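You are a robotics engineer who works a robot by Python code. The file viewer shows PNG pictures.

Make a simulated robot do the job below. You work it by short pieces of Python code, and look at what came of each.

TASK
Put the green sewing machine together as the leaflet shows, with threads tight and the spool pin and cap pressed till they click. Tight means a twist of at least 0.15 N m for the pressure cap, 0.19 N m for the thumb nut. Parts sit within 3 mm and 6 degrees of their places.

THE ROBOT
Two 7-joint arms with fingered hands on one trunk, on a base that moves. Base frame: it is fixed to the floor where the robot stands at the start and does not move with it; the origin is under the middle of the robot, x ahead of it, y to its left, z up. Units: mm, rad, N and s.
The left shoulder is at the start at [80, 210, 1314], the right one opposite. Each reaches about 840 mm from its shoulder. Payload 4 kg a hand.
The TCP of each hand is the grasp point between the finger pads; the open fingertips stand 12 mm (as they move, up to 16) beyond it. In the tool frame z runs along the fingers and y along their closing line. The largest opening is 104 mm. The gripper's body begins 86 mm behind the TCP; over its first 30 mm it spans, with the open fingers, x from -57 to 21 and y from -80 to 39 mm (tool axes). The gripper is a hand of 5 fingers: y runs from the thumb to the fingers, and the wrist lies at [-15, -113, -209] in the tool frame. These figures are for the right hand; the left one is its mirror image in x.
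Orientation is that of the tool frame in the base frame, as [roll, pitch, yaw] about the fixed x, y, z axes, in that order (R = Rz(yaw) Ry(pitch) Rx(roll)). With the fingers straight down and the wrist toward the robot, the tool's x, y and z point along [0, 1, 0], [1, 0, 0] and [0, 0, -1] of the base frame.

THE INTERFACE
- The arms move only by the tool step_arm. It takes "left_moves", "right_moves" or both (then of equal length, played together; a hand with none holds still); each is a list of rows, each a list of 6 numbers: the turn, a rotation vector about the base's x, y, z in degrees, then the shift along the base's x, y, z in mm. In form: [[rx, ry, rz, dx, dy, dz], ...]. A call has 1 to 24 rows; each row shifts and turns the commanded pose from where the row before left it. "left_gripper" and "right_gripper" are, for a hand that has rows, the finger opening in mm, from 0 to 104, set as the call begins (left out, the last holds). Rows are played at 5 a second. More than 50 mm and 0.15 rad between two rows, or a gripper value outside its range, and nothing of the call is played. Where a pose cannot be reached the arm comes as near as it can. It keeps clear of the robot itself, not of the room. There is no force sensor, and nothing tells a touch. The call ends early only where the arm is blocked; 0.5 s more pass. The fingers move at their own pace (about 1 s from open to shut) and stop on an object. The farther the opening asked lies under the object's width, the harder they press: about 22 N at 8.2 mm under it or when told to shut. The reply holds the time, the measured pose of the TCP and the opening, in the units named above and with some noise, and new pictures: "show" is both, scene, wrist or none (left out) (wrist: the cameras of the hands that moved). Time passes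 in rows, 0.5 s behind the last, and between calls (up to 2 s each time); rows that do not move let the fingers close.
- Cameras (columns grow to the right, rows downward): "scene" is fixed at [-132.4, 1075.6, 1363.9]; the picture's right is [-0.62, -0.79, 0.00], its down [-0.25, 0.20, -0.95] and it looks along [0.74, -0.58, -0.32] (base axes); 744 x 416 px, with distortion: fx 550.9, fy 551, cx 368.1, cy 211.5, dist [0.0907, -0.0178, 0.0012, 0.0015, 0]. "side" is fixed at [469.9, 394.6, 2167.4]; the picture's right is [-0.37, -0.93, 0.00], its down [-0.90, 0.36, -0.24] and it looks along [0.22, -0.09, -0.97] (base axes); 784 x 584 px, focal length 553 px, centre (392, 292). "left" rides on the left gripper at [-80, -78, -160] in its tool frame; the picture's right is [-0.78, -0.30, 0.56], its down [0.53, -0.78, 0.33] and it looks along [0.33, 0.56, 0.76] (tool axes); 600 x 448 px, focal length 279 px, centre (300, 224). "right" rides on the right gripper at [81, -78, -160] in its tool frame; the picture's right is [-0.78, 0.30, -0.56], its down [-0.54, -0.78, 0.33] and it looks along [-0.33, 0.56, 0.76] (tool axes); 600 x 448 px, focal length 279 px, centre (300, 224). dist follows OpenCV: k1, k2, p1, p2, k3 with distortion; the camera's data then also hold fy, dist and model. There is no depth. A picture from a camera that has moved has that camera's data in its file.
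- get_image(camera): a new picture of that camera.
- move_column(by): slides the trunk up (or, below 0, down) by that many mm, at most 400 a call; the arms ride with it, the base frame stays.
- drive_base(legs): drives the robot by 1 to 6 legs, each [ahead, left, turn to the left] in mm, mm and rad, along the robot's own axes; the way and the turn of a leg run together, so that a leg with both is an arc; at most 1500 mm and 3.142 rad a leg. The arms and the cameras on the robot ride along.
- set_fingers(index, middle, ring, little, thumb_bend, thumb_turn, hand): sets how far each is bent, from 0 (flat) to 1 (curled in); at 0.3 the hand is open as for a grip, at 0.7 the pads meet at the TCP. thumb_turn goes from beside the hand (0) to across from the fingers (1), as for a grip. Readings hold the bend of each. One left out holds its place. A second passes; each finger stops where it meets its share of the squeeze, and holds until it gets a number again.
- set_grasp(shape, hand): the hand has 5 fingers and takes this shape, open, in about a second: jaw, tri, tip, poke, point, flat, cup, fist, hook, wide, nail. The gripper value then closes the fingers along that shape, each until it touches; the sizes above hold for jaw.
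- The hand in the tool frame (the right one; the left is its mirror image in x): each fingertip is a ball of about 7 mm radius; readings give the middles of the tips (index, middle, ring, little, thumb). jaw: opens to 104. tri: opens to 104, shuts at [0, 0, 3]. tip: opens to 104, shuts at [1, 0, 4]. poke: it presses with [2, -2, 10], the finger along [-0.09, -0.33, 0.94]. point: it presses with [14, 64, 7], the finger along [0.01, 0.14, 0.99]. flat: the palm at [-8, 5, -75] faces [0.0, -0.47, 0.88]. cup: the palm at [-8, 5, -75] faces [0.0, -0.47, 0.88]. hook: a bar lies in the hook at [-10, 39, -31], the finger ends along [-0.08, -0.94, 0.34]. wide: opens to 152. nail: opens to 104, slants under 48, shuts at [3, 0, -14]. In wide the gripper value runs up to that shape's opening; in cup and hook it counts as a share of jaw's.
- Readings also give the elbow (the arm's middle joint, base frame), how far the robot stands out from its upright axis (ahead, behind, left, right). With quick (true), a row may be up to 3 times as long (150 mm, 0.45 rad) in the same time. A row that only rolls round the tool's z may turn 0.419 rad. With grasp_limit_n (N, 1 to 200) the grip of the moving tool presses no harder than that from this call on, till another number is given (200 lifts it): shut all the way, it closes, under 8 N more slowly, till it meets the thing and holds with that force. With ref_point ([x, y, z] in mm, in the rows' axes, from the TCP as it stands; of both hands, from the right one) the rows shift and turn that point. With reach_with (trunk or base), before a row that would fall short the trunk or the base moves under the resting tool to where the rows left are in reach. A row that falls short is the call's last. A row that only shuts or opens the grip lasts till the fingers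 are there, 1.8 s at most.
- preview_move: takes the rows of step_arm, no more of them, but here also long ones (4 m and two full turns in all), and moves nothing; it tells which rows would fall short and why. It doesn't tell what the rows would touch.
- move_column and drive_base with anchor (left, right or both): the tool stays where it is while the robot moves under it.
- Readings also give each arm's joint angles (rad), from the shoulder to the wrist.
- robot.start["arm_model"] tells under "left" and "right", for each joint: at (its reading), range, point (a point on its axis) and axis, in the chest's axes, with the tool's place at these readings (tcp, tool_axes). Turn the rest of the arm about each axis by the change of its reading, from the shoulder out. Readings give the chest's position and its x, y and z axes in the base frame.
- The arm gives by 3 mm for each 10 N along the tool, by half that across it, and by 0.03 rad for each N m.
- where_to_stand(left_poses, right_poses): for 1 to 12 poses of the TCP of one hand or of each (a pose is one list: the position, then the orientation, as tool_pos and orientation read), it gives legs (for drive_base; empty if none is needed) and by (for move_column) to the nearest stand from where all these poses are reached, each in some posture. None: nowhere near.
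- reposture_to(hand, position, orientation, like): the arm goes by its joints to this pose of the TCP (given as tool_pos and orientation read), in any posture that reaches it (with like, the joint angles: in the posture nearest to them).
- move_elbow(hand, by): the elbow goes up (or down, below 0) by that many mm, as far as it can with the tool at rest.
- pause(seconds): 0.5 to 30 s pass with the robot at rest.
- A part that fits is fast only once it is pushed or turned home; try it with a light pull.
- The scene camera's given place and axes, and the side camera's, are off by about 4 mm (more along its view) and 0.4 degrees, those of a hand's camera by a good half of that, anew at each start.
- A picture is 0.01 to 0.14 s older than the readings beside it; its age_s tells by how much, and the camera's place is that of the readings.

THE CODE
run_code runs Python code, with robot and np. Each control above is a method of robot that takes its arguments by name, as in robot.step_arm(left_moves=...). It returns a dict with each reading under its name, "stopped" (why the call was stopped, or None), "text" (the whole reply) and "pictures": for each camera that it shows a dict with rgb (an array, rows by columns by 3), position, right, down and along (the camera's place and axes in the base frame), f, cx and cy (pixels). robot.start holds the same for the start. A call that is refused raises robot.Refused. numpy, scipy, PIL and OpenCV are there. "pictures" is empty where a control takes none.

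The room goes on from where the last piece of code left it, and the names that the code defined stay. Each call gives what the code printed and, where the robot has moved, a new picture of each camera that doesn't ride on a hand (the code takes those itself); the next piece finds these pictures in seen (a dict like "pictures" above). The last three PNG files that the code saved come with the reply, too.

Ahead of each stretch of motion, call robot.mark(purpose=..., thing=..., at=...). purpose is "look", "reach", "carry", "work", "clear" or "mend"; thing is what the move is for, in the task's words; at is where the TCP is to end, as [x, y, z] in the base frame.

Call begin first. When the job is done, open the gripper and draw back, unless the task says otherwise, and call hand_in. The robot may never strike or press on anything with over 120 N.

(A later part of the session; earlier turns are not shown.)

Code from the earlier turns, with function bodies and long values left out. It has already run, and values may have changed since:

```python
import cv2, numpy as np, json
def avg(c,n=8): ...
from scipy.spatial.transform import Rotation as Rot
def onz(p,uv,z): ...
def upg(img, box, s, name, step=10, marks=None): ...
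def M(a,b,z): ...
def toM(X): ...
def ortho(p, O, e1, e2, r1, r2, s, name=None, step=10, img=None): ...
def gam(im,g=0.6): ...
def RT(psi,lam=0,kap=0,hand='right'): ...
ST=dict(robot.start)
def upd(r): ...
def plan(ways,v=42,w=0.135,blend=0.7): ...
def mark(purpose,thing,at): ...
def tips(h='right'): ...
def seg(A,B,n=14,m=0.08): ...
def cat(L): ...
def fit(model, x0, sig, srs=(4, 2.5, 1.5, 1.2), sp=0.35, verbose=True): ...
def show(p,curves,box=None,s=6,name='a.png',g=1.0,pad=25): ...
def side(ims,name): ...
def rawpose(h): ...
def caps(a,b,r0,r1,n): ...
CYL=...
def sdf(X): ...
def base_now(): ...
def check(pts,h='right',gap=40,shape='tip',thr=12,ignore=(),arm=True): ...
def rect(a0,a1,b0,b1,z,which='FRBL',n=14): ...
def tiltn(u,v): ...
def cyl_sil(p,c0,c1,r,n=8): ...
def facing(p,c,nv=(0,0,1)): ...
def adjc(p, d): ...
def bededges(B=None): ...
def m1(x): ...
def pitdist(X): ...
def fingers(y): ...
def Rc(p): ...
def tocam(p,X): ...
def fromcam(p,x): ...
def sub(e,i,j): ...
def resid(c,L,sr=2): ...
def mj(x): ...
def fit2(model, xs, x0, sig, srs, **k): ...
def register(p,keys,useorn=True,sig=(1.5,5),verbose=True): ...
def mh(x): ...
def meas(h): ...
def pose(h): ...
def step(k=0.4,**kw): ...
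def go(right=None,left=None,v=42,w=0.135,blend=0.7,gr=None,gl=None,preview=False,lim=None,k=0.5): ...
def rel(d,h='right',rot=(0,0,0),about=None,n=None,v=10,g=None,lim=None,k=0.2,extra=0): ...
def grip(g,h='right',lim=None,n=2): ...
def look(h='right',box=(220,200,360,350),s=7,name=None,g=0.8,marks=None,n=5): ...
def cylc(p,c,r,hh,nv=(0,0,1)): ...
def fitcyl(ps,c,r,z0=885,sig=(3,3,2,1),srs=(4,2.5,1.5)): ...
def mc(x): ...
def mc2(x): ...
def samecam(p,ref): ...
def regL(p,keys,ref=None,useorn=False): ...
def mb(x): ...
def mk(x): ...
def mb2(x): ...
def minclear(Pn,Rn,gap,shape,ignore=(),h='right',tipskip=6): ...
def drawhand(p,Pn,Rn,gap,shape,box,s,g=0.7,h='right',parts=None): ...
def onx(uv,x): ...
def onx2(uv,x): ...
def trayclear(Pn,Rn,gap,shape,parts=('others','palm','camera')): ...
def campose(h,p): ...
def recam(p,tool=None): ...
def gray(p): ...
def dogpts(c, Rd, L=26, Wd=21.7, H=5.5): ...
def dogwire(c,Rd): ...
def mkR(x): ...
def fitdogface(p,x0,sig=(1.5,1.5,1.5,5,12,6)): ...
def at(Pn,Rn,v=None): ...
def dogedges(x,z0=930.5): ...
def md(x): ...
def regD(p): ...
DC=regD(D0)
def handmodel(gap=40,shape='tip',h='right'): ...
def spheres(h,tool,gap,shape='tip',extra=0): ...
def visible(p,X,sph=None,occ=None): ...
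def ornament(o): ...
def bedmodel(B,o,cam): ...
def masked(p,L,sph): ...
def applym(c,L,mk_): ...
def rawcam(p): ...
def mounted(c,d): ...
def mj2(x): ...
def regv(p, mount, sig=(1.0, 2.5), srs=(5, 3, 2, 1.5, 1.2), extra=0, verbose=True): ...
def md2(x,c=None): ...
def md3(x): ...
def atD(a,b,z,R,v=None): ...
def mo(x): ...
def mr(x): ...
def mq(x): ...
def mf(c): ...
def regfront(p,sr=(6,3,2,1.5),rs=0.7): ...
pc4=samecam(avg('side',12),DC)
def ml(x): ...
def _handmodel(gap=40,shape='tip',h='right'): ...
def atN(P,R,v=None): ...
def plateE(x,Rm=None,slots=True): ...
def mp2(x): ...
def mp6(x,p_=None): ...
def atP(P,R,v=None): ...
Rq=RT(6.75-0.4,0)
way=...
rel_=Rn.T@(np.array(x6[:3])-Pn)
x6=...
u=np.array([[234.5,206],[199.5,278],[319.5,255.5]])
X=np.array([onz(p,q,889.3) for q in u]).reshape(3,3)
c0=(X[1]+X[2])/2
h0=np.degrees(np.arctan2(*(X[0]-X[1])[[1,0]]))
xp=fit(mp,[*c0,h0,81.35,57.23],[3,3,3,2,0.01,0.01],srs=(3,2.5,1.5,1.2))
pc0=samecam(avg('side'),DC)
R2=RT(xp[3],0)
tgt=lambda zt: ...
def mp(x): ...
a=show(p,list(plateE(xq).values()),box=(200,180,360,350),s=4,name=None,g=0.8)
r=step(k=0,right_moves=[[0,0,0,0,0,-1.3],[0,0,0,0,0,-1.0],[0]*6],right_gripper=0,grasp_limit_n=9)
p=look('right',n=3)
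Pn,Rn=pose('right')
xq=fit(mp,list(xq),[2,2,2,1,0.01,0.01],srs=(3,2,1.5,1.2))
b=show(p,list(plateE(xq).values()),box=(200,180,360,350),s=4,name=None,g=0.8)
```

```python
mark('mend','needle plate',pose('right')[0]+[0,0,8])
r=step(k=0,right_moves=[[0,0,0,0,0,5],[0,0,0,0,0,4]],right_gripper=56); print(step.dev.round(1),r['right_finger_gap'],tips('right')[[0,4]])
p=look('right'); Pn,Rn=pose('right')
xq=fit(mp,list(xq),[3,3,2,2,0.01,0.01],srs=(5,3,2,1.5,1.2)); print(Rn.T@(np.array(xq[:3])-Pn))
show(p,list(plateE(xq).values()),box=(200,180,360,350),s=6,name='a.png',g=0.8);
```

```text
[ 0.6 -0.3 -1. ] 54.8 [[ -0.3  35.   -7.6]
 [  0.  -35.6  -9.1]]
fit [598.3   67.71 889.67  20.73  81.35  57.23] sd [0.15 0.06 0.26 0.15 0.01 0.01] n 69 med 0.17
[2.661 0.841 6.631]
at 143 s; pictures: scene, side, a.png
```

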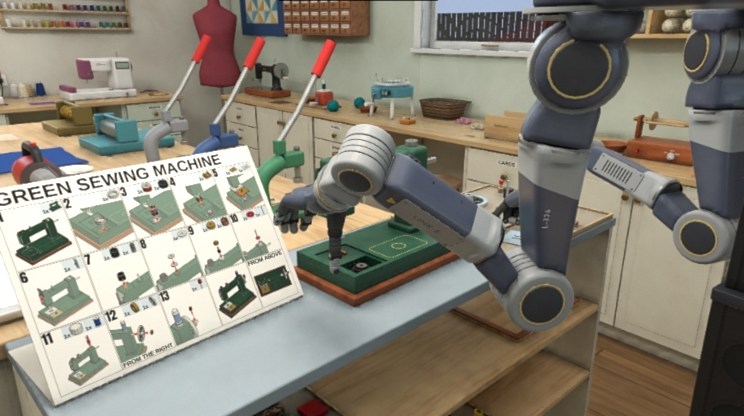

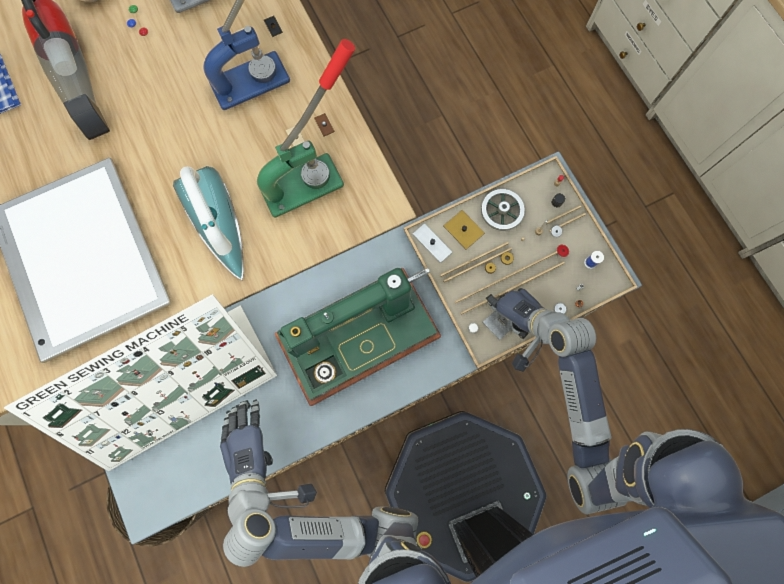

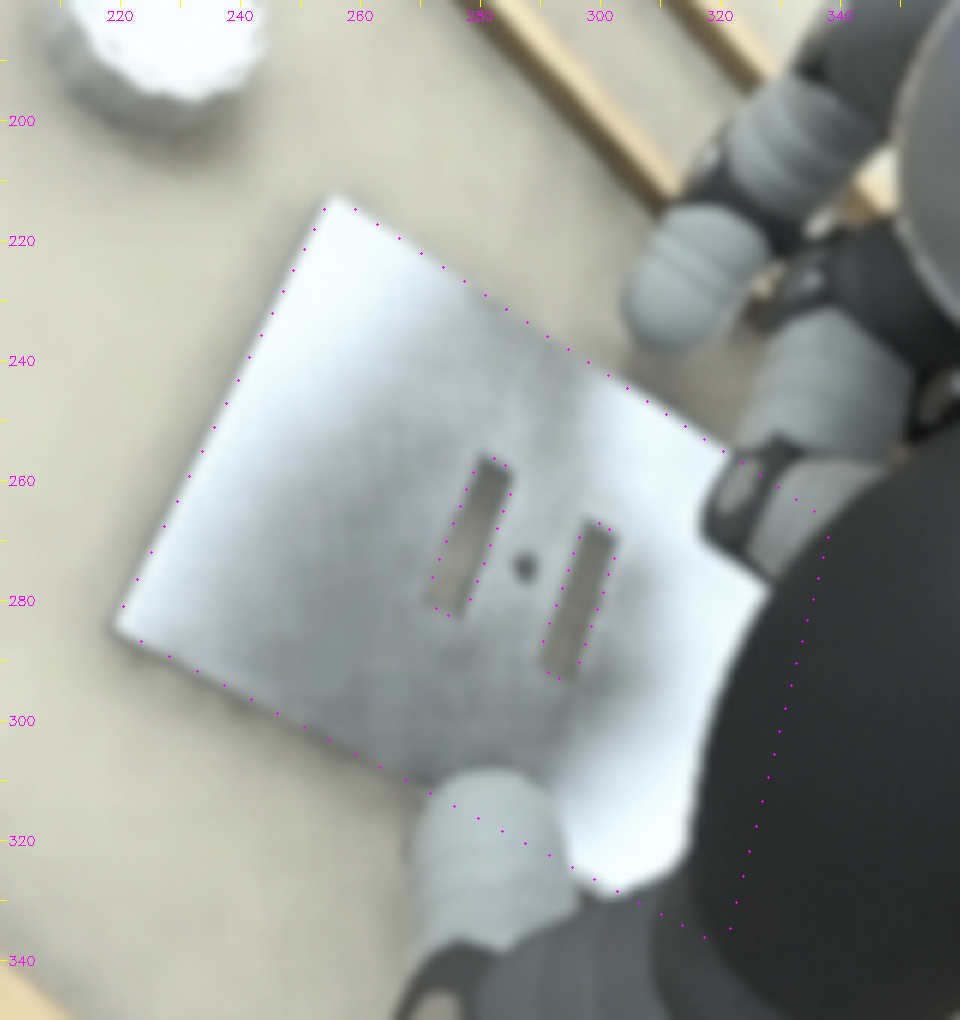

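```python
mark('mend','needle plate',pose('right')[0]+[0,0,-12.5])
r=step(k=0,right_moves=[[0,0,0,0,0,-6],[0,0,0,0,0,-4],[0,0,0,0,0,-2.6]]); print(step.dev.round(1),r['right_finger_gap'],tips('right')[[0,4]])
r=step(k=0,right_moves=[[0]*6]*2,right_gripper=0,grasp_limit_n=13); print(step.dev.round(1),r['right_finger_gap'],tips('right')[[0,4]])
p=look('right',n=3); Pn,Rn=pose('right')
xq=fit(mp,[xq[0],xq[1],xq[2]-4,*xq[3:]],[3,3,3,2,0.01,0.01],srs=(5,3,2,1.5,1.2)); print(Rn.T@(np.array(xq[:3])-Pn))
show(p,list(plateE(xq).values()),box=(200,180,360,350),s=6,name='a.png',g=0.8);
```

```text
[0.4 0.3 3.7] 55.3 [[ -0.3  35.   -7.6]
 [  0.  -35.6  -9.1]]
[1.1 1.7 1.9] 50.0 [[  0.6  31.6 -12.8]
 [ -0.3 -32.7 -12.7]]
fit [598.57  67.06 887.53  20.44  81.35  57.23] sd [0.16 0.07 0.24 0.15 0.01 0.01] n 69 med 0.13
[ 1.956  0.868 -3.832]
at 145 s; pictures: scene, side, a.png
```

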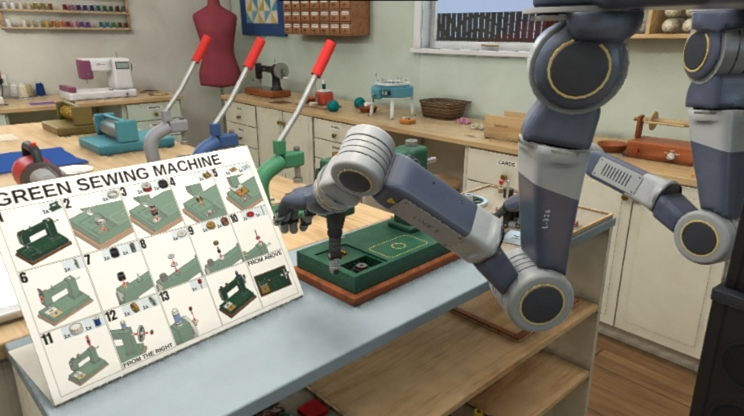

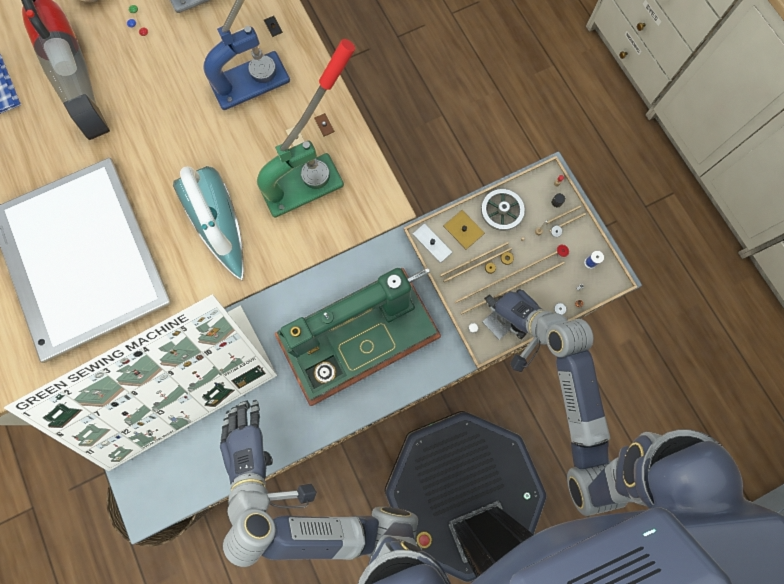

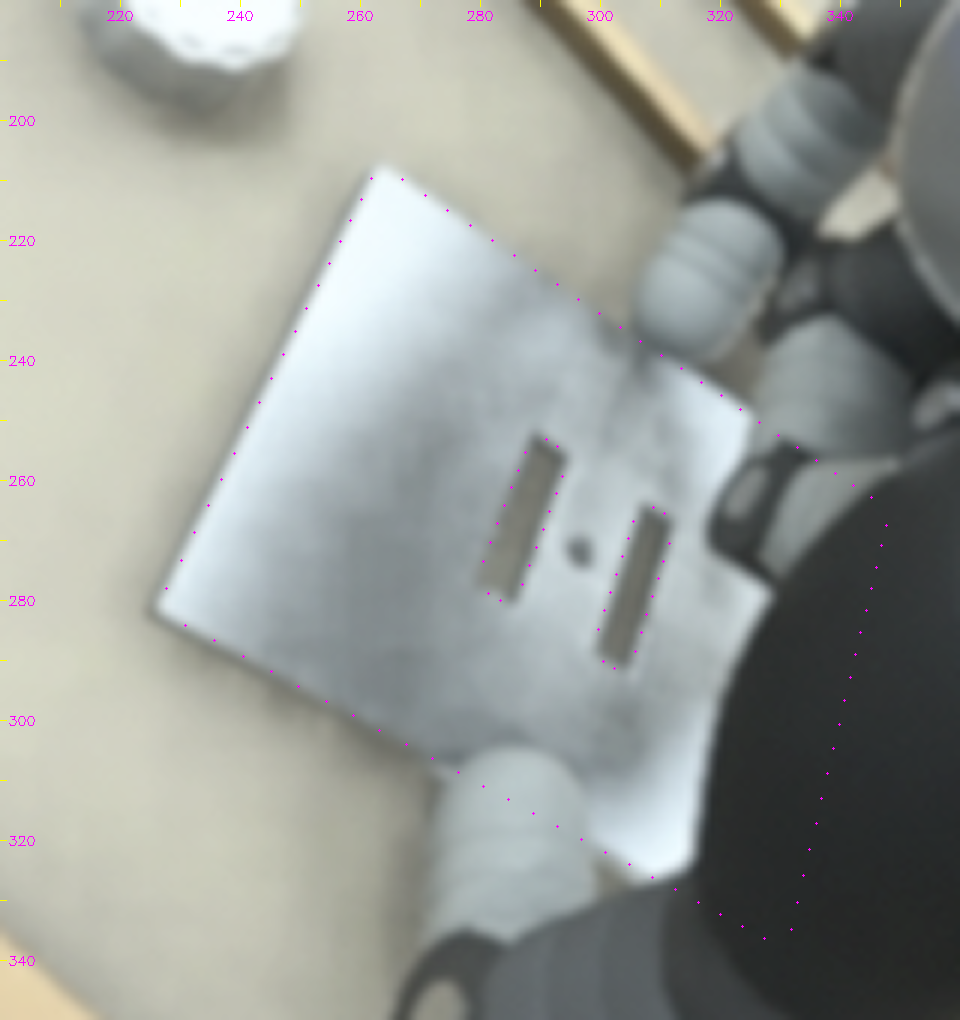

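```python
pT=np.array([2.0,0.85,0.0]); Rq=RT(6.75,0); Rq5=RT(6.75,-5)
way=[atP([598,115,945],RT(15,0),30),atP(M(300,-8,948),RT(9,0),42),atP(M(190,-2,946),Rq,42),atP(M(150,35,944),RT(6.75,-2),35),atP(M(120,76,941),RT(6.75,-4),25),atP(M(98,83,938.5),Rq5,12)]
pts=go(right=way,preview=True)['right']; check(pts,'right',50,'nail',12)
check([atP(M(98,83,933),Rq5)],'right',58,'nail',12)
```

```text
16 every row is in reach
right 
clear 16 ikerr 0.0 {'index/head': (np.float64(4.3), 15), 'palm/head': (np.float64(3.3), 15)} [-0.49  0.86 -0.8   0.98  0.05 -1.24  1.11]
clear 1 ikerr 0.0 {'index/bed': (np.float64(7.8), 0), 'index/head': (np.float64(7.6), 0), 'thumb/bed': (np.float64(8.3), 0), 'palm/head': (np.float64(4.1), 0)} [-0.47  0.86 -0.84  0.96  0.08 -1.23  1.14]
at 145 s; pictures: scene, side
```

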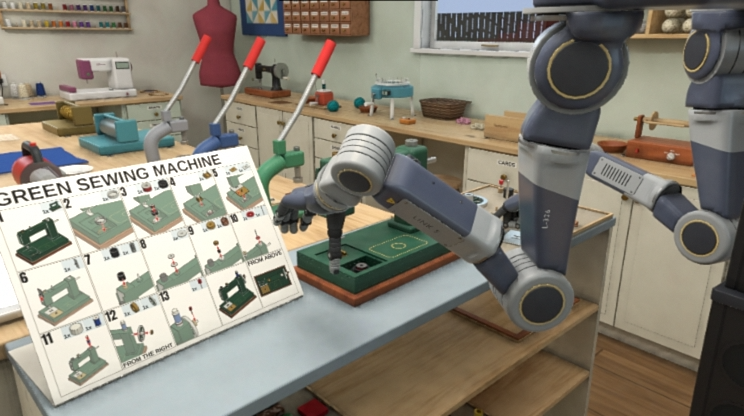

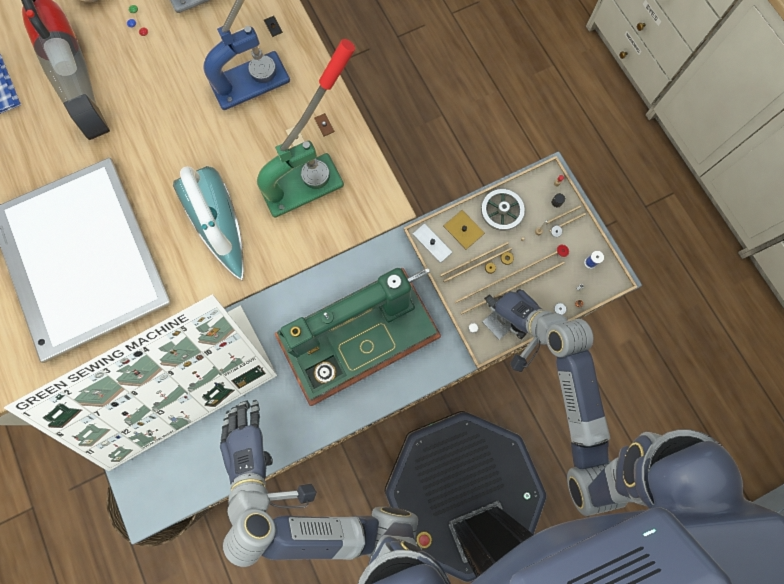

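```python
Rq5=RT(6.75,-7)
way=[atP([598,115,945],RT(15,0),30),atP(M(300,-8,948),RT(9,0),42),atP(M(190,-2,946),Rq,42),atP(M(150,35,944),RT(6.75,-2),35),atP(M(120,76,941),RT(6.75,-5),25),atP(M(98,83,938.5),Rq5,12)]
def mp6(x,p_=None):
    p_=p_ or p
    Rm=Rot.from_euler('z',x[3],degrees=True).as_matrix()@Rot.from_euler('xy',x[4:6],degrees=True).as_matrix(); E=plateE([*x[:4],81.35,57.23],Rm)
    return [(p_,sub(E['B'],0,8)),(p_,sub(E['F'],0,7)),(p_,E['L'])]+[(p_,E[k]) for k in E if k[0] in 'se']
mark('carry','needle plate',way[-1][0])
r=step(k=0,right_moves=[[0,0,0,0,0,4],[0,0,0,0,0,8],[0,0,0,0,0,8]]); print(r['right_finger_gap'],tips('right')[[0,4]])
p=look('right',n=1); Pn,Rn=pose('right')
x6=fit(mp6,[*(Pn+Rn@[2.0,0.85,-3.3]),20.4,0,0],[3,3,4,2,5,5],srs=(6,4,2,1.5,1.2)); rel_=Rn.T@(np.array(x6[:3])-Pn); print(rel_)
a=show(p,[e[1] for e in mp6(x6)],box=(170,150,370,370),s=3,name=None,g=0.8); ims=[a]
if rel_[2]<-1.5 and abs(x6[4])<6 and r['right_finger_gap']>47:
    r=go(right=way); p=look('right',n=2); Pn,Rn=pose('right')
    x6=fit(mp6,[*(Pn+Rn@rel_),7,7,0],[3,3,4,2,5,5],srs=(6,4,2,1.5,1.2)); print(Rn.T@(np.array(x6[:3])-Pn),toM(x6[:3]),tips('right')[[0,4]])
    ims.append(show(p,[e[1] for e in mp6(x6)],box=(170,150,370,370),s=3,name=None,g=0.8))
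    pl=look('left',n=2); upg(gam(pl['rgb'],0.7),(370,70,560,220),6,'b.png')
side(ims,'a.png')
```

```text
51.0 [[  0.5  31.1 -13.2]
 [  0.  -33.8 -11.4]]
fit [596.71  66.89 906.47  20.26 -21.11  -2.14] sd [0.18 0.12 0.33 0.2  0.74 0.44] n 69 med 0.15
[ 2.454 -0.937 -2.768]
at 146 s; pictures: scene, side, a.png
```

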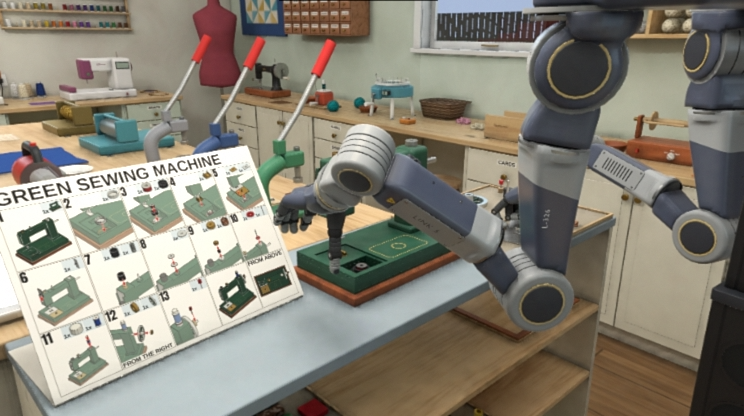

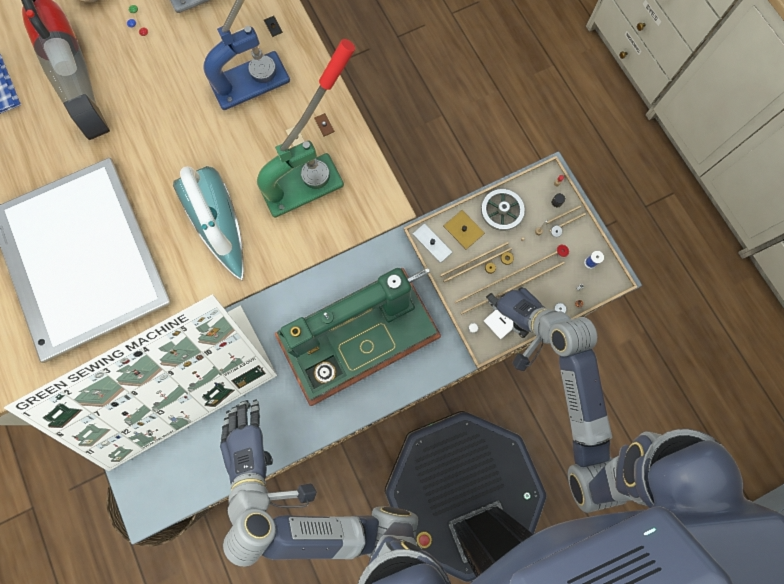

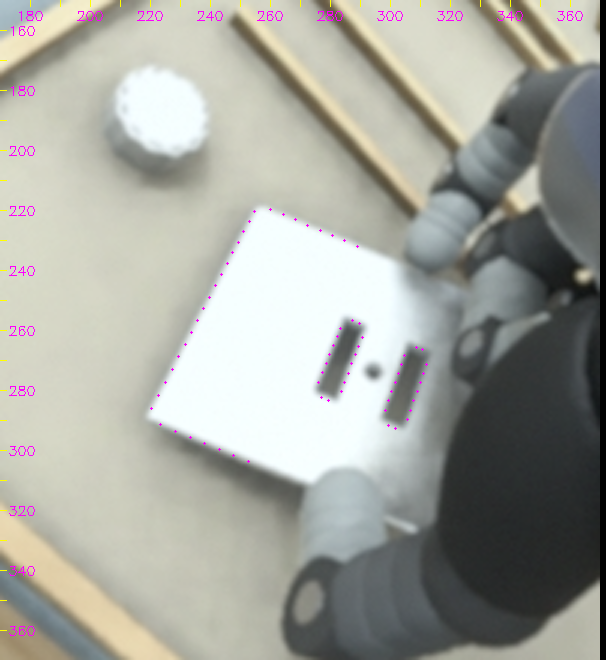

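```python
p=look('right',n=3); Pn,Rn=pose('right')
x6=fit(mp6,list(x6),[3,3,4,2,8,5],srs=(8,5,3,2,1.5,1.2)); rel_=Rn.T@(np.array(x6[:3])-Pn); print(rel_)
show(p,[e[1] for e in mp6(x6)],box=(200,190,370,350),s=7,name='a.png',g=0.8);
```

```text
fit [596.68  66.95 906.56  20.25 -21.58  -2.26] sd [0.18 0.12 0.34 0.2  0.75 0.44] n 69 med 0.16
[ 2.522 -0.944 -2.856]
at 146 s; pictures: a.png
```

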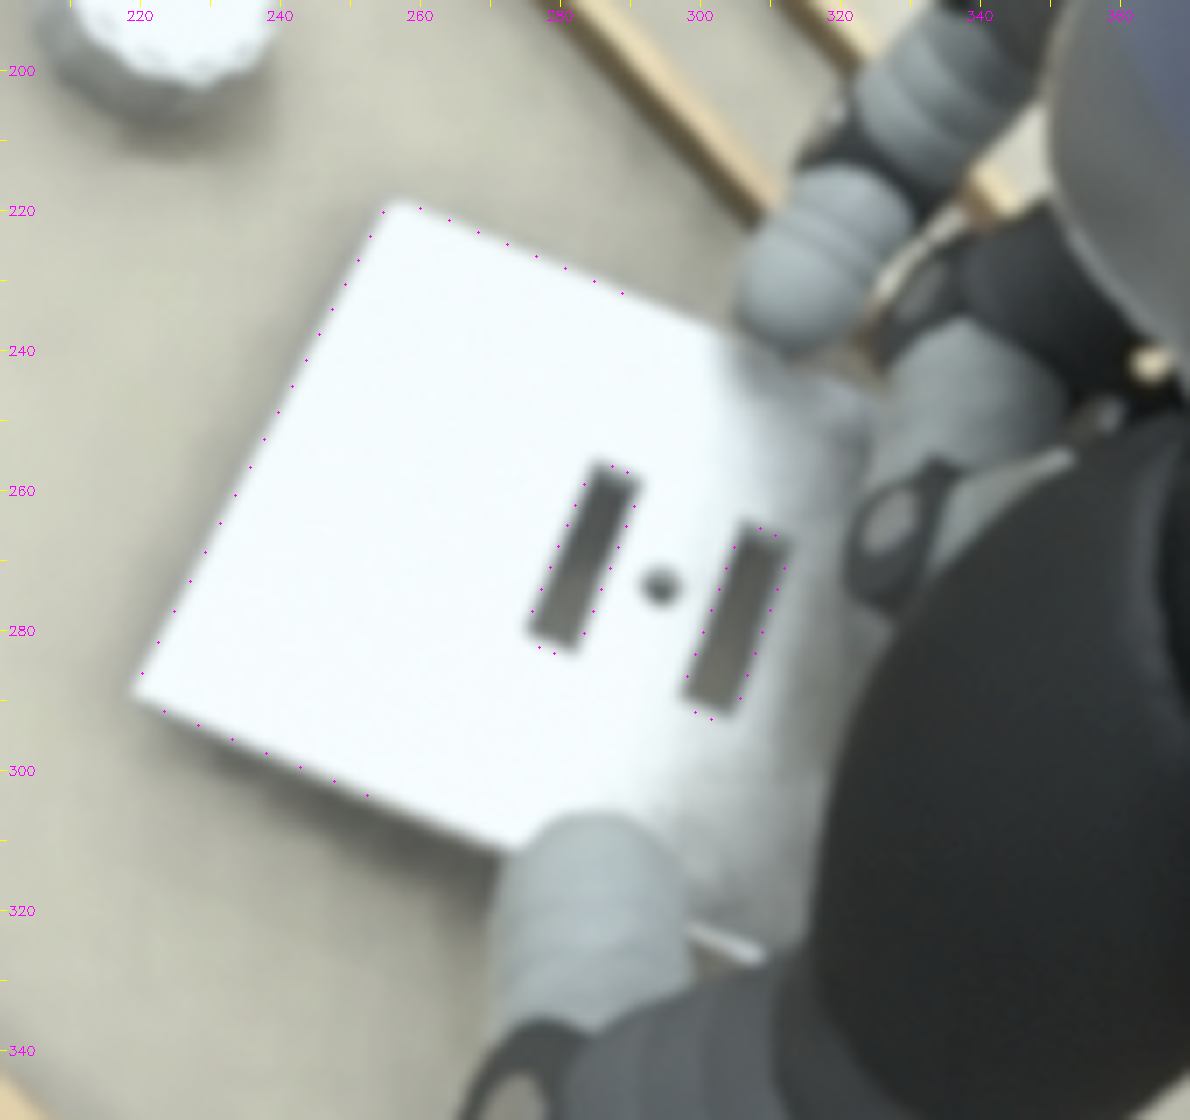

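```python
pT=np.array([1.2,-0.9,0.5])
r=go(right=[atP([597,72,918],RT(19,-14),8)],w=0.07,k=0); print(tips('right')[[0,4]])
p=look('right',n=2); Pn,Rn=pose('right')
best=None
for t0 in (-7,-14,-22):
    x=fit2(mp6,[*(Pn+Rn@rel_),19,t0,-2],[*(Pn+Rn@rel_),19,t0,-2],[3,3,4,2,8,5],(6,4,2,1.5,1.2)); print(x.round(1),fit2.info)
    if best is None or fit2.info[0]/(0.1+fit2.info[1])>best[0]: best=(fit2.info[0]/(0.1+fit2.info[1]),x)
x6=best[1]; print(Rn.T@(np.array(x6[:3])-Pn))
show(p,[e[1] for e in mp6(x6)],box=(200,190,370,350),s=6,name='a.png',g=0.8);
```

```text
right n 5 at [599.5  71.4 918. ] err [ 1.2  0.3 -0.2] [ 0.15  0.05 -0.01] gap 50.9 q [ 0.68  0.01 -0.42  1.85  0.54 -1.42 -0.48] elb [ 237.   45. 1015.]
[[  1.7  31.4 -12.6]
 [  0.9 -33.2 -12.2]]
[597.   73.2 921.3  18.6  -8.1  -1.8] (69, 0.17)
[597.   73.2 921.4  18.6  -8.2  -1.8] (69, 0.15)
[597.   73.2 921.4  18.6  -8.4  -1.9] (69, 0.16)
[ 3.101 -0.535 -2.533]
at 147 s; pictures: scene, side, a.png
```

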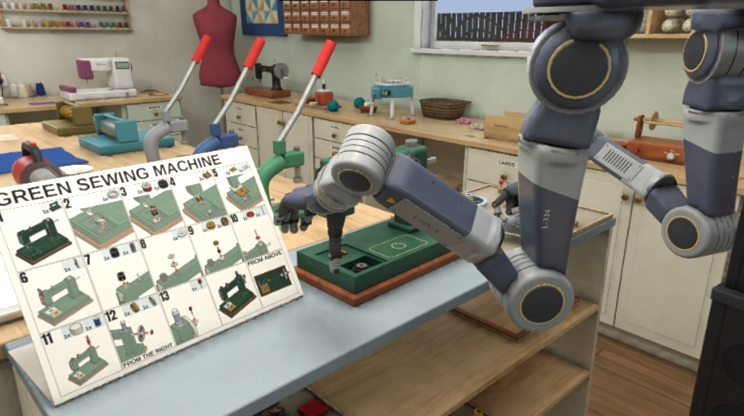

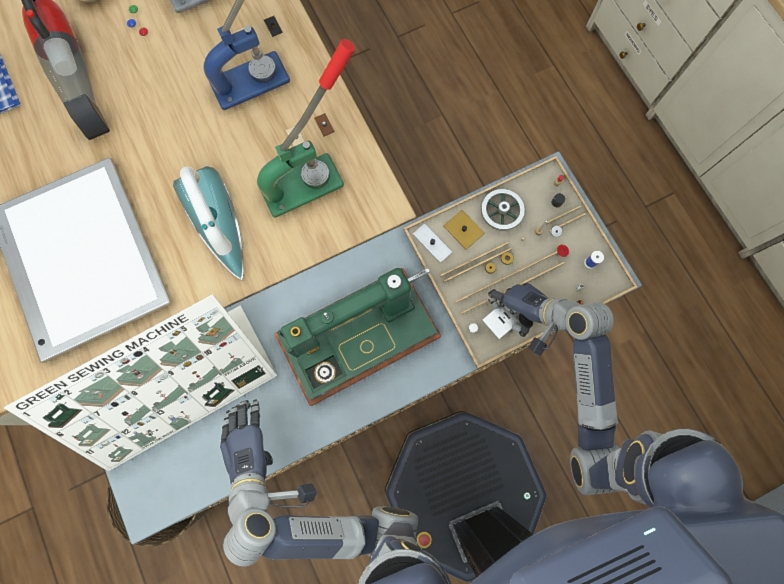

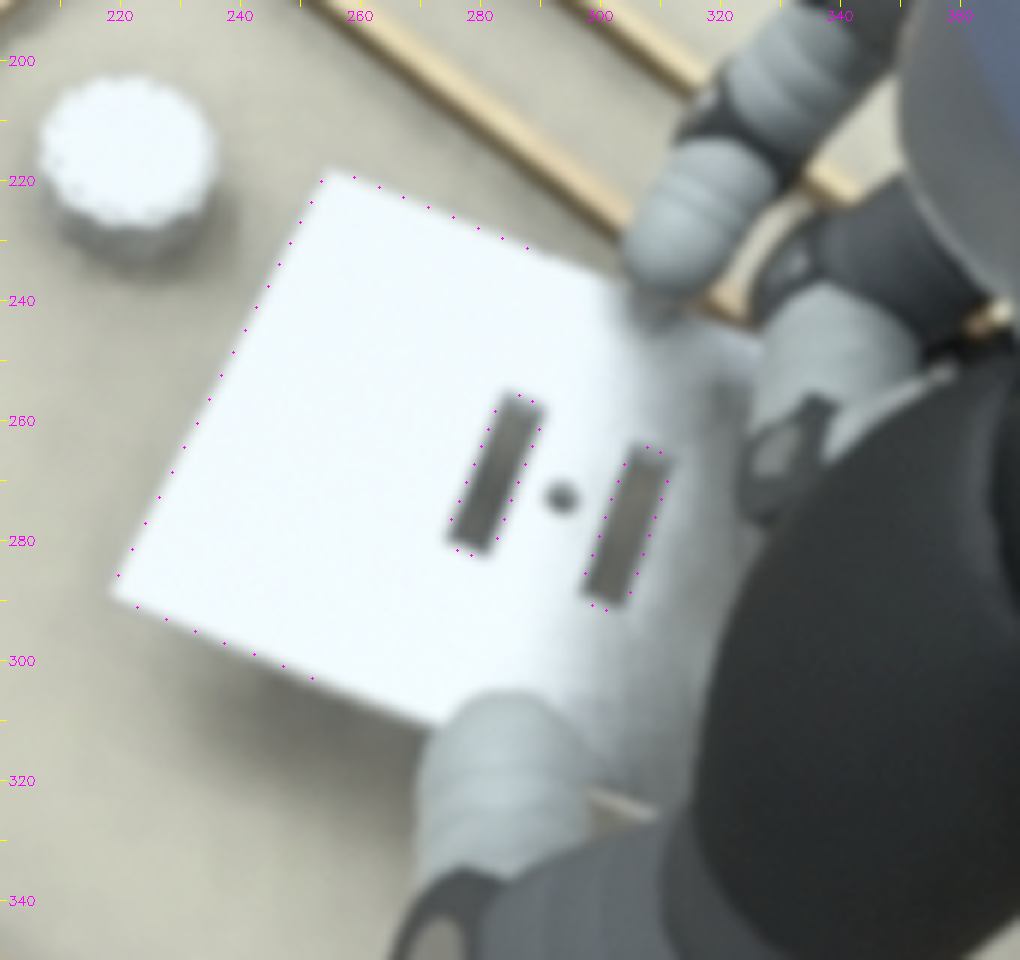

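```python
pT=np.array([1.8,-0.5,0.8]); Rq5=RT(6.75+0.4,-16)
way=[atP([598,120,950],RT(15,-14),30),atP(M(300,-8,952),RT(9,-14),42),atP(M(180,-4,950),RT(7,-15),42),atP(M(135,32,947),Rq5,35),atP(M(110,76,943),Rq5,25),atP(M(89,83,940.5),Rq5,12)]
pts=go(right=way,preview=True)['right']; check(pts,'right',50,'nail',14)
check([atP(M(89,83,935),Rq5)],'right',58,'nail',12)
```

```text
15 every row is in reach
right 
clear 15 ikerr 0.0 {'palm/arm': (np.float64(12.9), 14), 'index/head': (np.float64(6.7), 14), 'palm/head': (np.float64(8.4), 14)} [-0.4   0.79 -0.8   1.07  0.11 -1.1   1.14]
clear 1 ikerr 0.0 {'index/bed': (np.float64(10.6), 0), 'index/head': (np.float64(8.9), 0), 'thumb/bed': (np.float64(10.8), 0), 'others/bed': (np.float64(10.7), 0), 'palm/head': (np.float64(8.9), 0)} [-0.4   0.79 -0.82  1.05  0.11 -1.09  1.15]
at 147 s; pictures: scene, side
```

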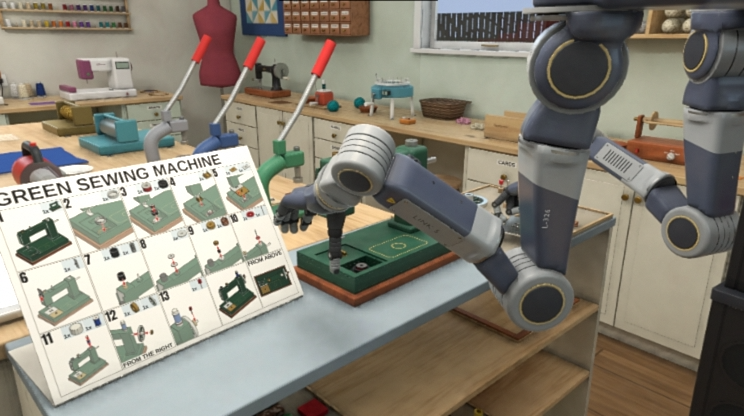

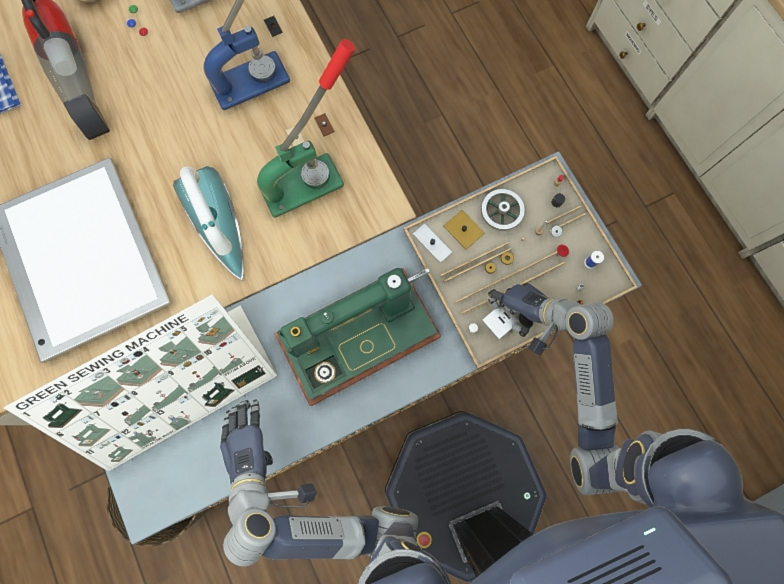

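```python
Rq5=RT(7.15,-18)
way=[atP([598,120,950],RT(15,-14),30),atP(M(300,-8,952),RT(9,-14),42),atP(M(180,-4,950),RT(7,-15),42),atP(M(135,32,947),RT(7,-17),35),atP(M(110,76,943),Rq5,25),atP(M(88,83,940),Rq5,12)]
mark('carry','needle plate',way[-1][0])
r=go(right=way); print(tips('right')[[0,4]])
p=look('right',n=3); Pn,Rn=pose('right')
x6=fit(mp6,[*(Pn+Rn@[3.1,-0.5,-2.5]),6.75,-4,-2],[3,3,4,2,5,5],srs=(6,4,2,1.5,1.2)); print(Rn.T@(np.array(x6[:3])-Pn),toM(x6[:3]))
show(p,[e[1] for e in mp6(x6)],box=(130,120,370,370),s=4,name='a.png',g=0.8)
pl=look('left',n=3); upg(gam(pl['rgb'],0.7),(370,70,560,220),6,'b.png');
```

```text
right n 15 at [682.6 468.  939. ] err [ 1.5  2.8 -1.3] [-0.08  0.15 -0.34] gap 0.1 q [-0.39  0.78 -0.81  1.07  0.13 -1.08  1.16] elb [ 446.  106. 1092.]
[[  3.7   2.9 -13.8]
 [  1.5  -6.8 -14.6]]
fit [673.35 469.11 959.94   6.76   7.18   1.48] sd [0.38 0.07 0.56 0.37 1.34 0.66] n 33 med 0.23
[  9.639  -8.183 -18.262] [ 85.145  76.273 959.936]
at 151 s; pictures: scene, side, a.png, b.png
```

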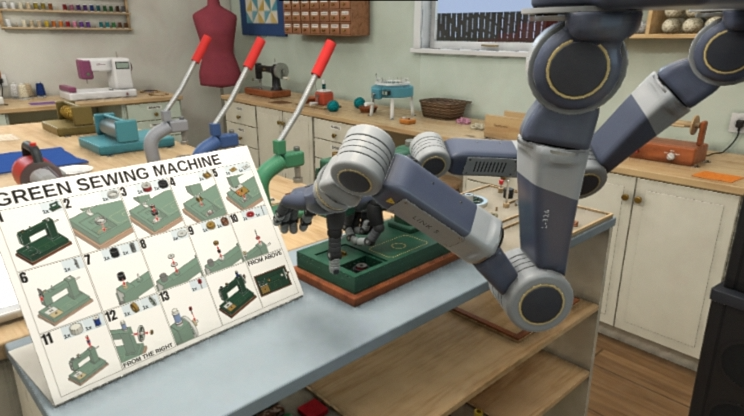

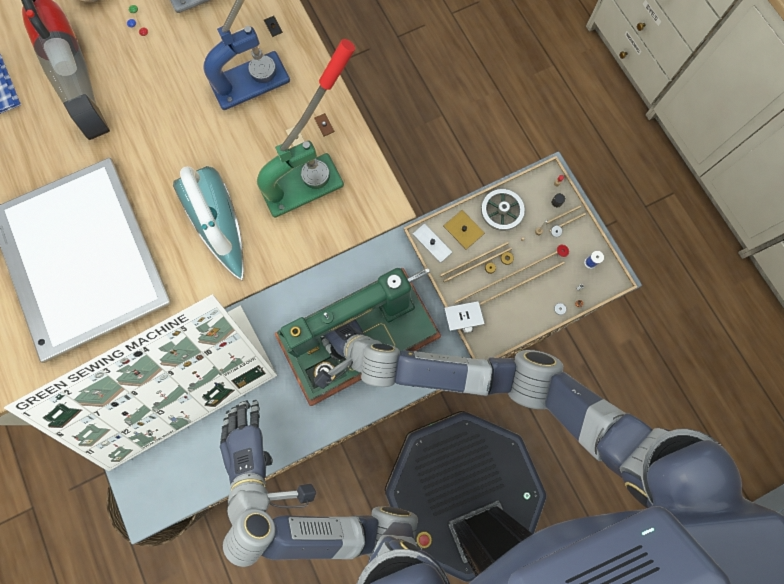

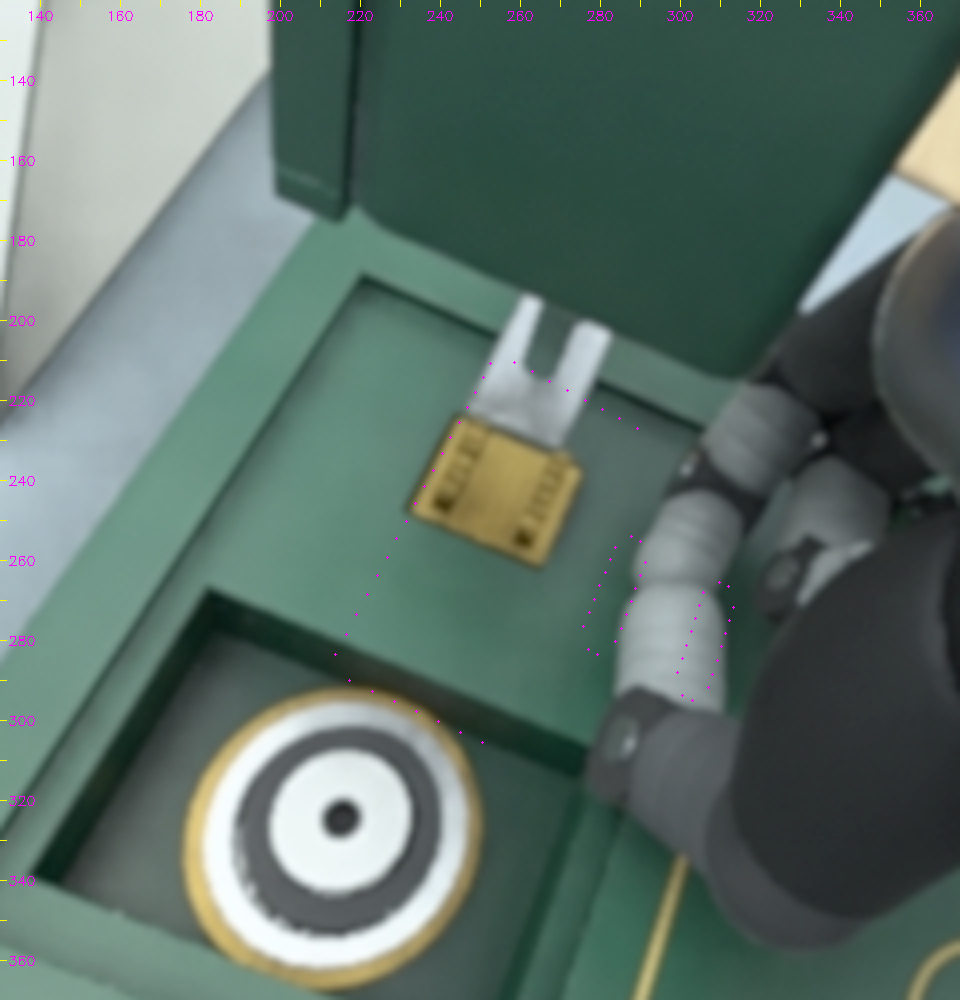

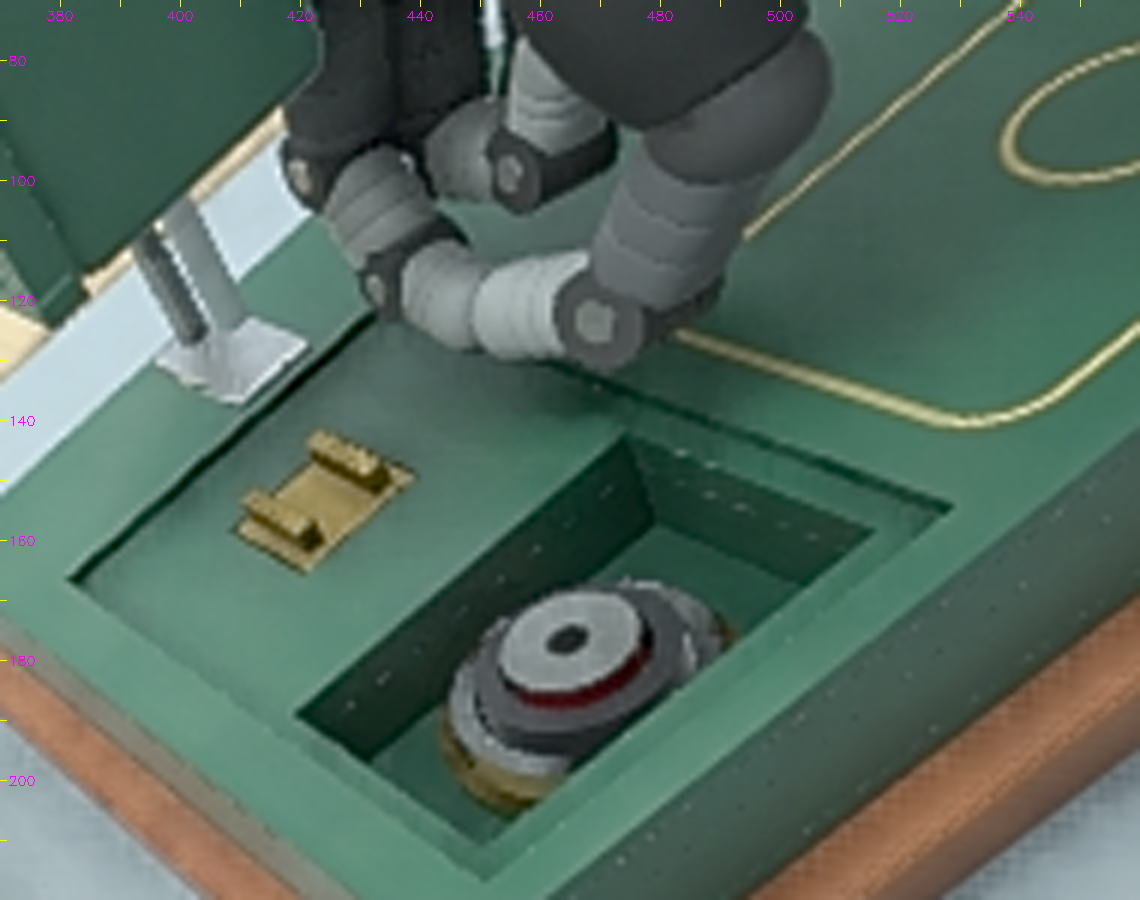

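```python
pc0=samecam(avg('side',12),DC); a=ortho(pc0,np.array([0,0,892.]),np.array([0,-1.,0]),np.array([1.,0,0]),(-240,-60),(560,740),5)
b=ortho(samecam(pc4,DC),np.array([0,0,892.]),np.array([0,-1.,0]),np.array([1.,0,0]),(-240,-110),(560,740),5); side([a,b],'a.png')
psc=avg('scene',8); upg(psc['rgb'],(420,170,560,270),8,'b.png');
```

```text
at 151 s; pictures: a.png, b.png
```

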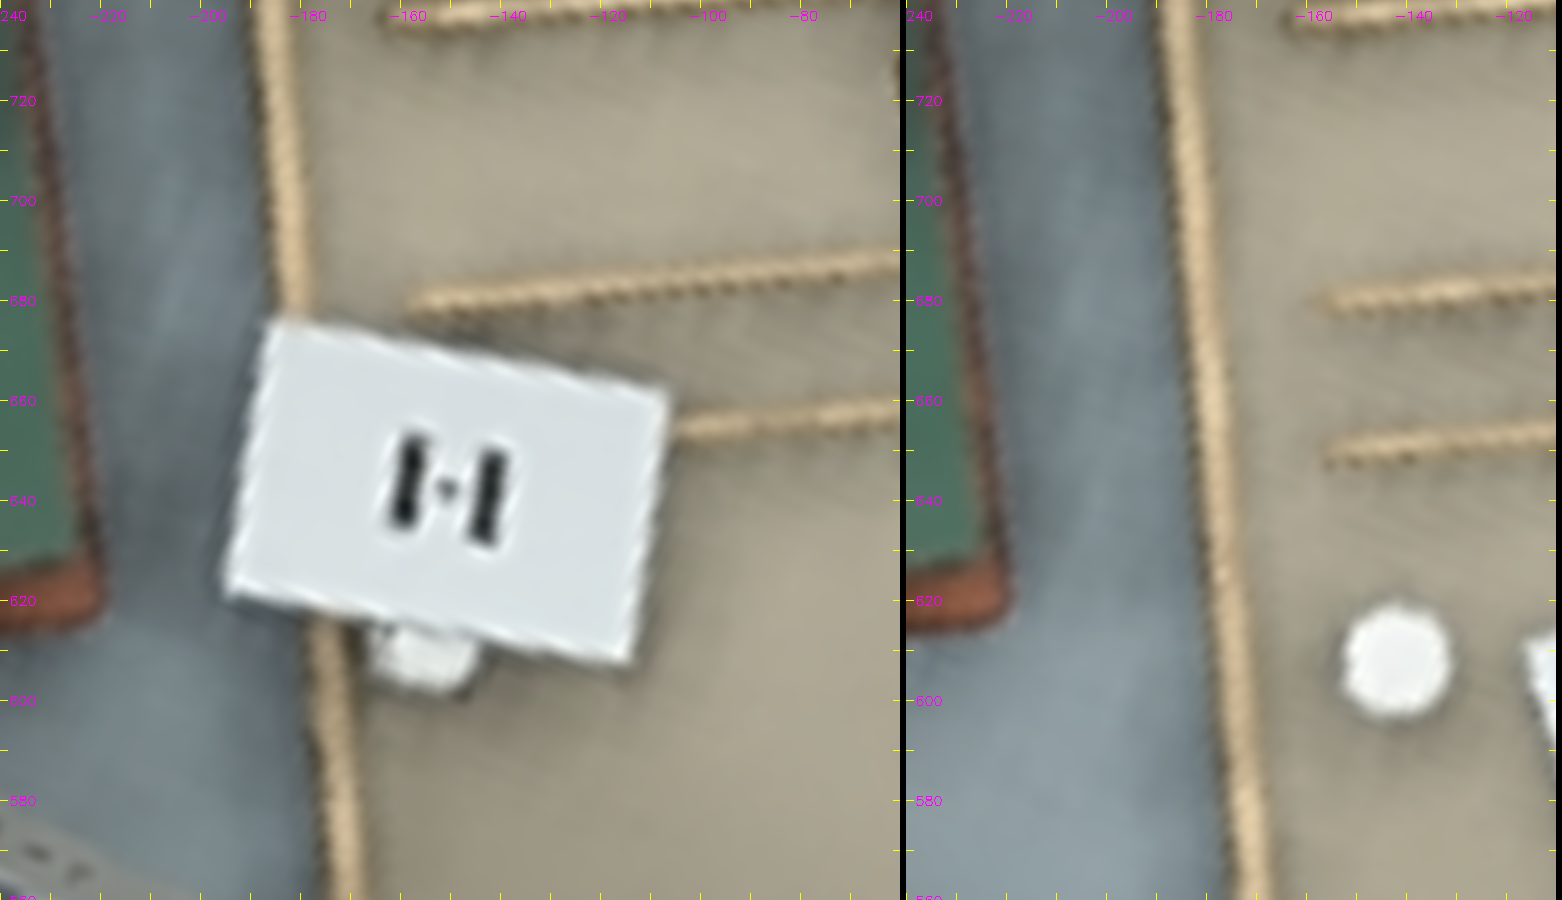

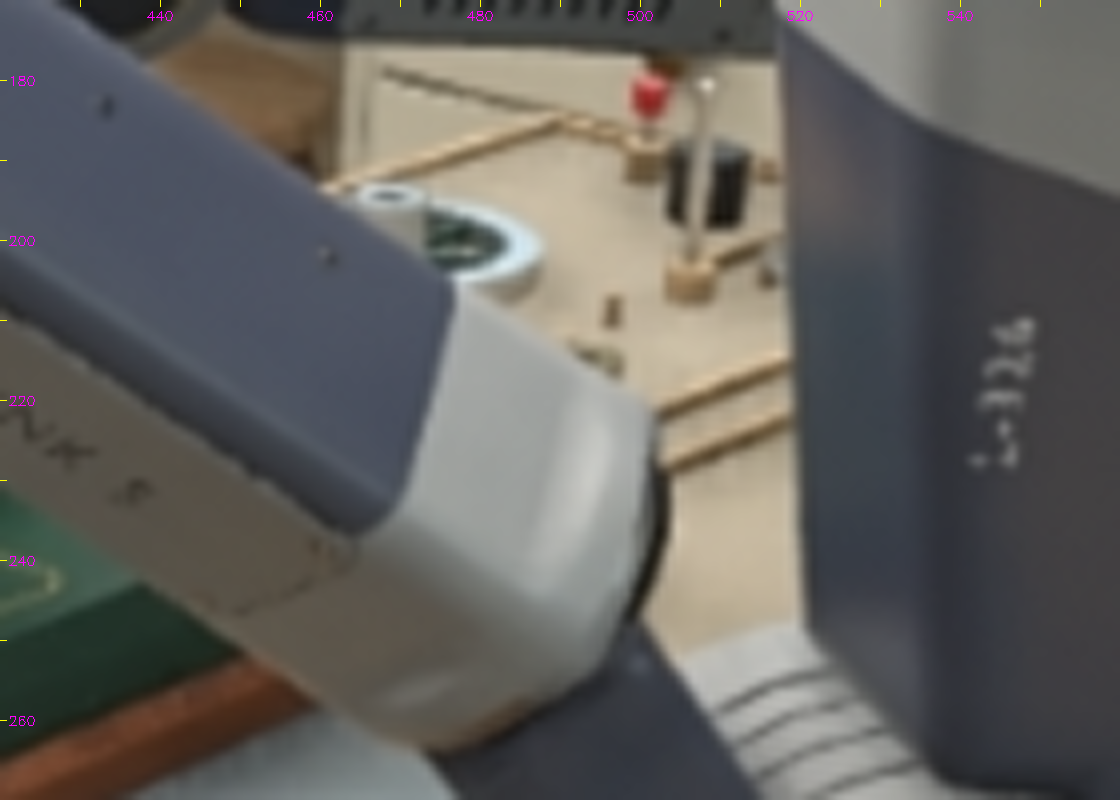

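```python
def mo6(x,c=None):
    Rm=Rot.from_euler('z',x[3],degrees=True).as_matrix()@Rot.from_euler('xy',x[4:6],degrees=True).as_matrix(); E=plateE([*x[:4],81.35,57.23],Rm)
    return [(pc0,E[k]) for k in 'BLR']+[(pc0,sub(E['F'],0,6)),(pc0,sub(E['F'],16,None))]
xo=fit(mo6,[641,151,896,-10,0,8],[3,3,0.5,3,1,1],srs=(2,1.5,1.0))
CYL['cap']=[612,156,12,885,897]
way=[(M(105,25,968),RT(12,-14),25),(np.array([555,340,1000.]),RT(40,5),45),at([590,155,965],RT(80,25),40)]
pts=go(right=way,preview=True)['right']; check(pts,'right',2,'nail',12)
for lam in (45,52,58):
    w_=at([641,151,894],RT(80,lam)); print(lam,end=' '); check([w_],'right',94,'tip',12)
    print(trayclear(*w_,94,'tip'))
for b_,z_,lam in ((101.4,939,66),(101.4,939,60),(95,939,62),(90,939,60),(85,939,58)):
    w_=at(M(53,b_,z_),RT(96.75,lam)); print(b_,lam,end=' '); check([w_],'right',80,'tip',8)
```

```text
fit [641.31 151.17 896.1  -10.7   -0.88   7.83] sd [0.16 0.18 0.5  0.33 0.75 0.69] n 74 med 0.1
15 every row is in reach
right 
clear 15 ikerr 0.0 {'index/head': (np.float64(7.5), 0), 'palm/head': (np.float64(9.8), 0)} [ 1.45  0.13 -1.58  2.03  0.61 -1.41 -1.27]
45 clear 1 ikerr 0.0 {'index/table': (np.float64(5.5), 0), 'index/base': (np.float64(5.6), 0), 'index/bed': (np.float64(10.1), 0), 'thumb/table': (np.float64(5.2), 0)} [ 1.38  0.7  -2.14  1.8   0.31 -0.46 -0.7 ]
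24.0
52 clear 1 ikerr 0.0 {'index/table': (np.float64(5.5), 0), 'index/base': (np.float64(4.6), 0), 'index/bed': (np.float64(9.7), 0), 'thumb/table': (np.float64(5.2), 0)} [ 1.44  0.69 -2.25  1.79 -0.05 -0.36 -0.47]
21.9
58 clear 1 ikerr 0.0 {'index/table': (np.float64(5.5), 0), 'index/base': (np.float64(3.9), 0), 'index/bed': (np.float64(9.5), 0), 'thumb/table': (np.float64(5.2), 0), 'others/cap': (np.float64(10.9), 0)} [ 1.46  0.7  -2.33  1.76 -0.54 -0.32 -0.06]
9.6
101.4 66 clear 1 ikerr 0.0 {'index/bed': (np.float64(1.0), 0), 'thumb/bed': (np.float64(0.7), 0), 'others/head': (np.float64(1.8), 0), 'others/foot': (np.float64(5.3), 0), 'others/bars': (np.float64(5.0), 0), 'others/rails': (np.float64(1.7), 0)} [-0.24  0.87 -1.54  1.05 -0.5  -0.55  0.3 ]
101.4 60 clear 1 ikerr 0.0 {'index/bed': (np.float64(1.0), 0), 'thumb/bed': (np.float64(0.7), 0), 'others/head': (np.float64(-3.6), 0), 'others/foot': (np.float64(3.8), 0), 'others/bars': (np.float64(-0.6), 0), 'others/rails': (np.float64(-3.3), 0)} [-0.23  0.91 -1.52  1.07 -0.25 -0.53  0.15]
95 62 clear 1 ikerr 0.0 {'index/bed': (np.float64(1.0), 0), 'thumb/bed': (np.float64(0.7), 0), 'others/head': (np.float64(1.3), 0), 'others/bars': (np.float64(7.0), 0), 'others/rails': (np.float64(1.0), 0)} [-0.22  0.89 -1.53  1.09 -0.34 -0.55  0.2 ]
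90 60 clear 1 ikerr 0.0 {'index/bed': (np.float64(1.0), 0), 'thumb/bed': (np.float64(0.7), 0), 'others/head': (np.float64(2.3), 0), 'others/rails': (np.float64(2.0), 0)} [-0.22  0.89 -1.53  1.11 -0.26 -0.56  0.15]
85 58 clear 1 ikerr 0.0 {'index/bed': (np.float64(1.0), 0), 'thumb/bed': (np.float64(0.7), 0), 'others/head': (np.float64(3.0), 0), 'others/rails': (np.float64(2.6), 0)} [-0.21  0.9  -1.53  1.13 -0.19 -0.57  0.11]
at 151 s; pictures: scene, side
```

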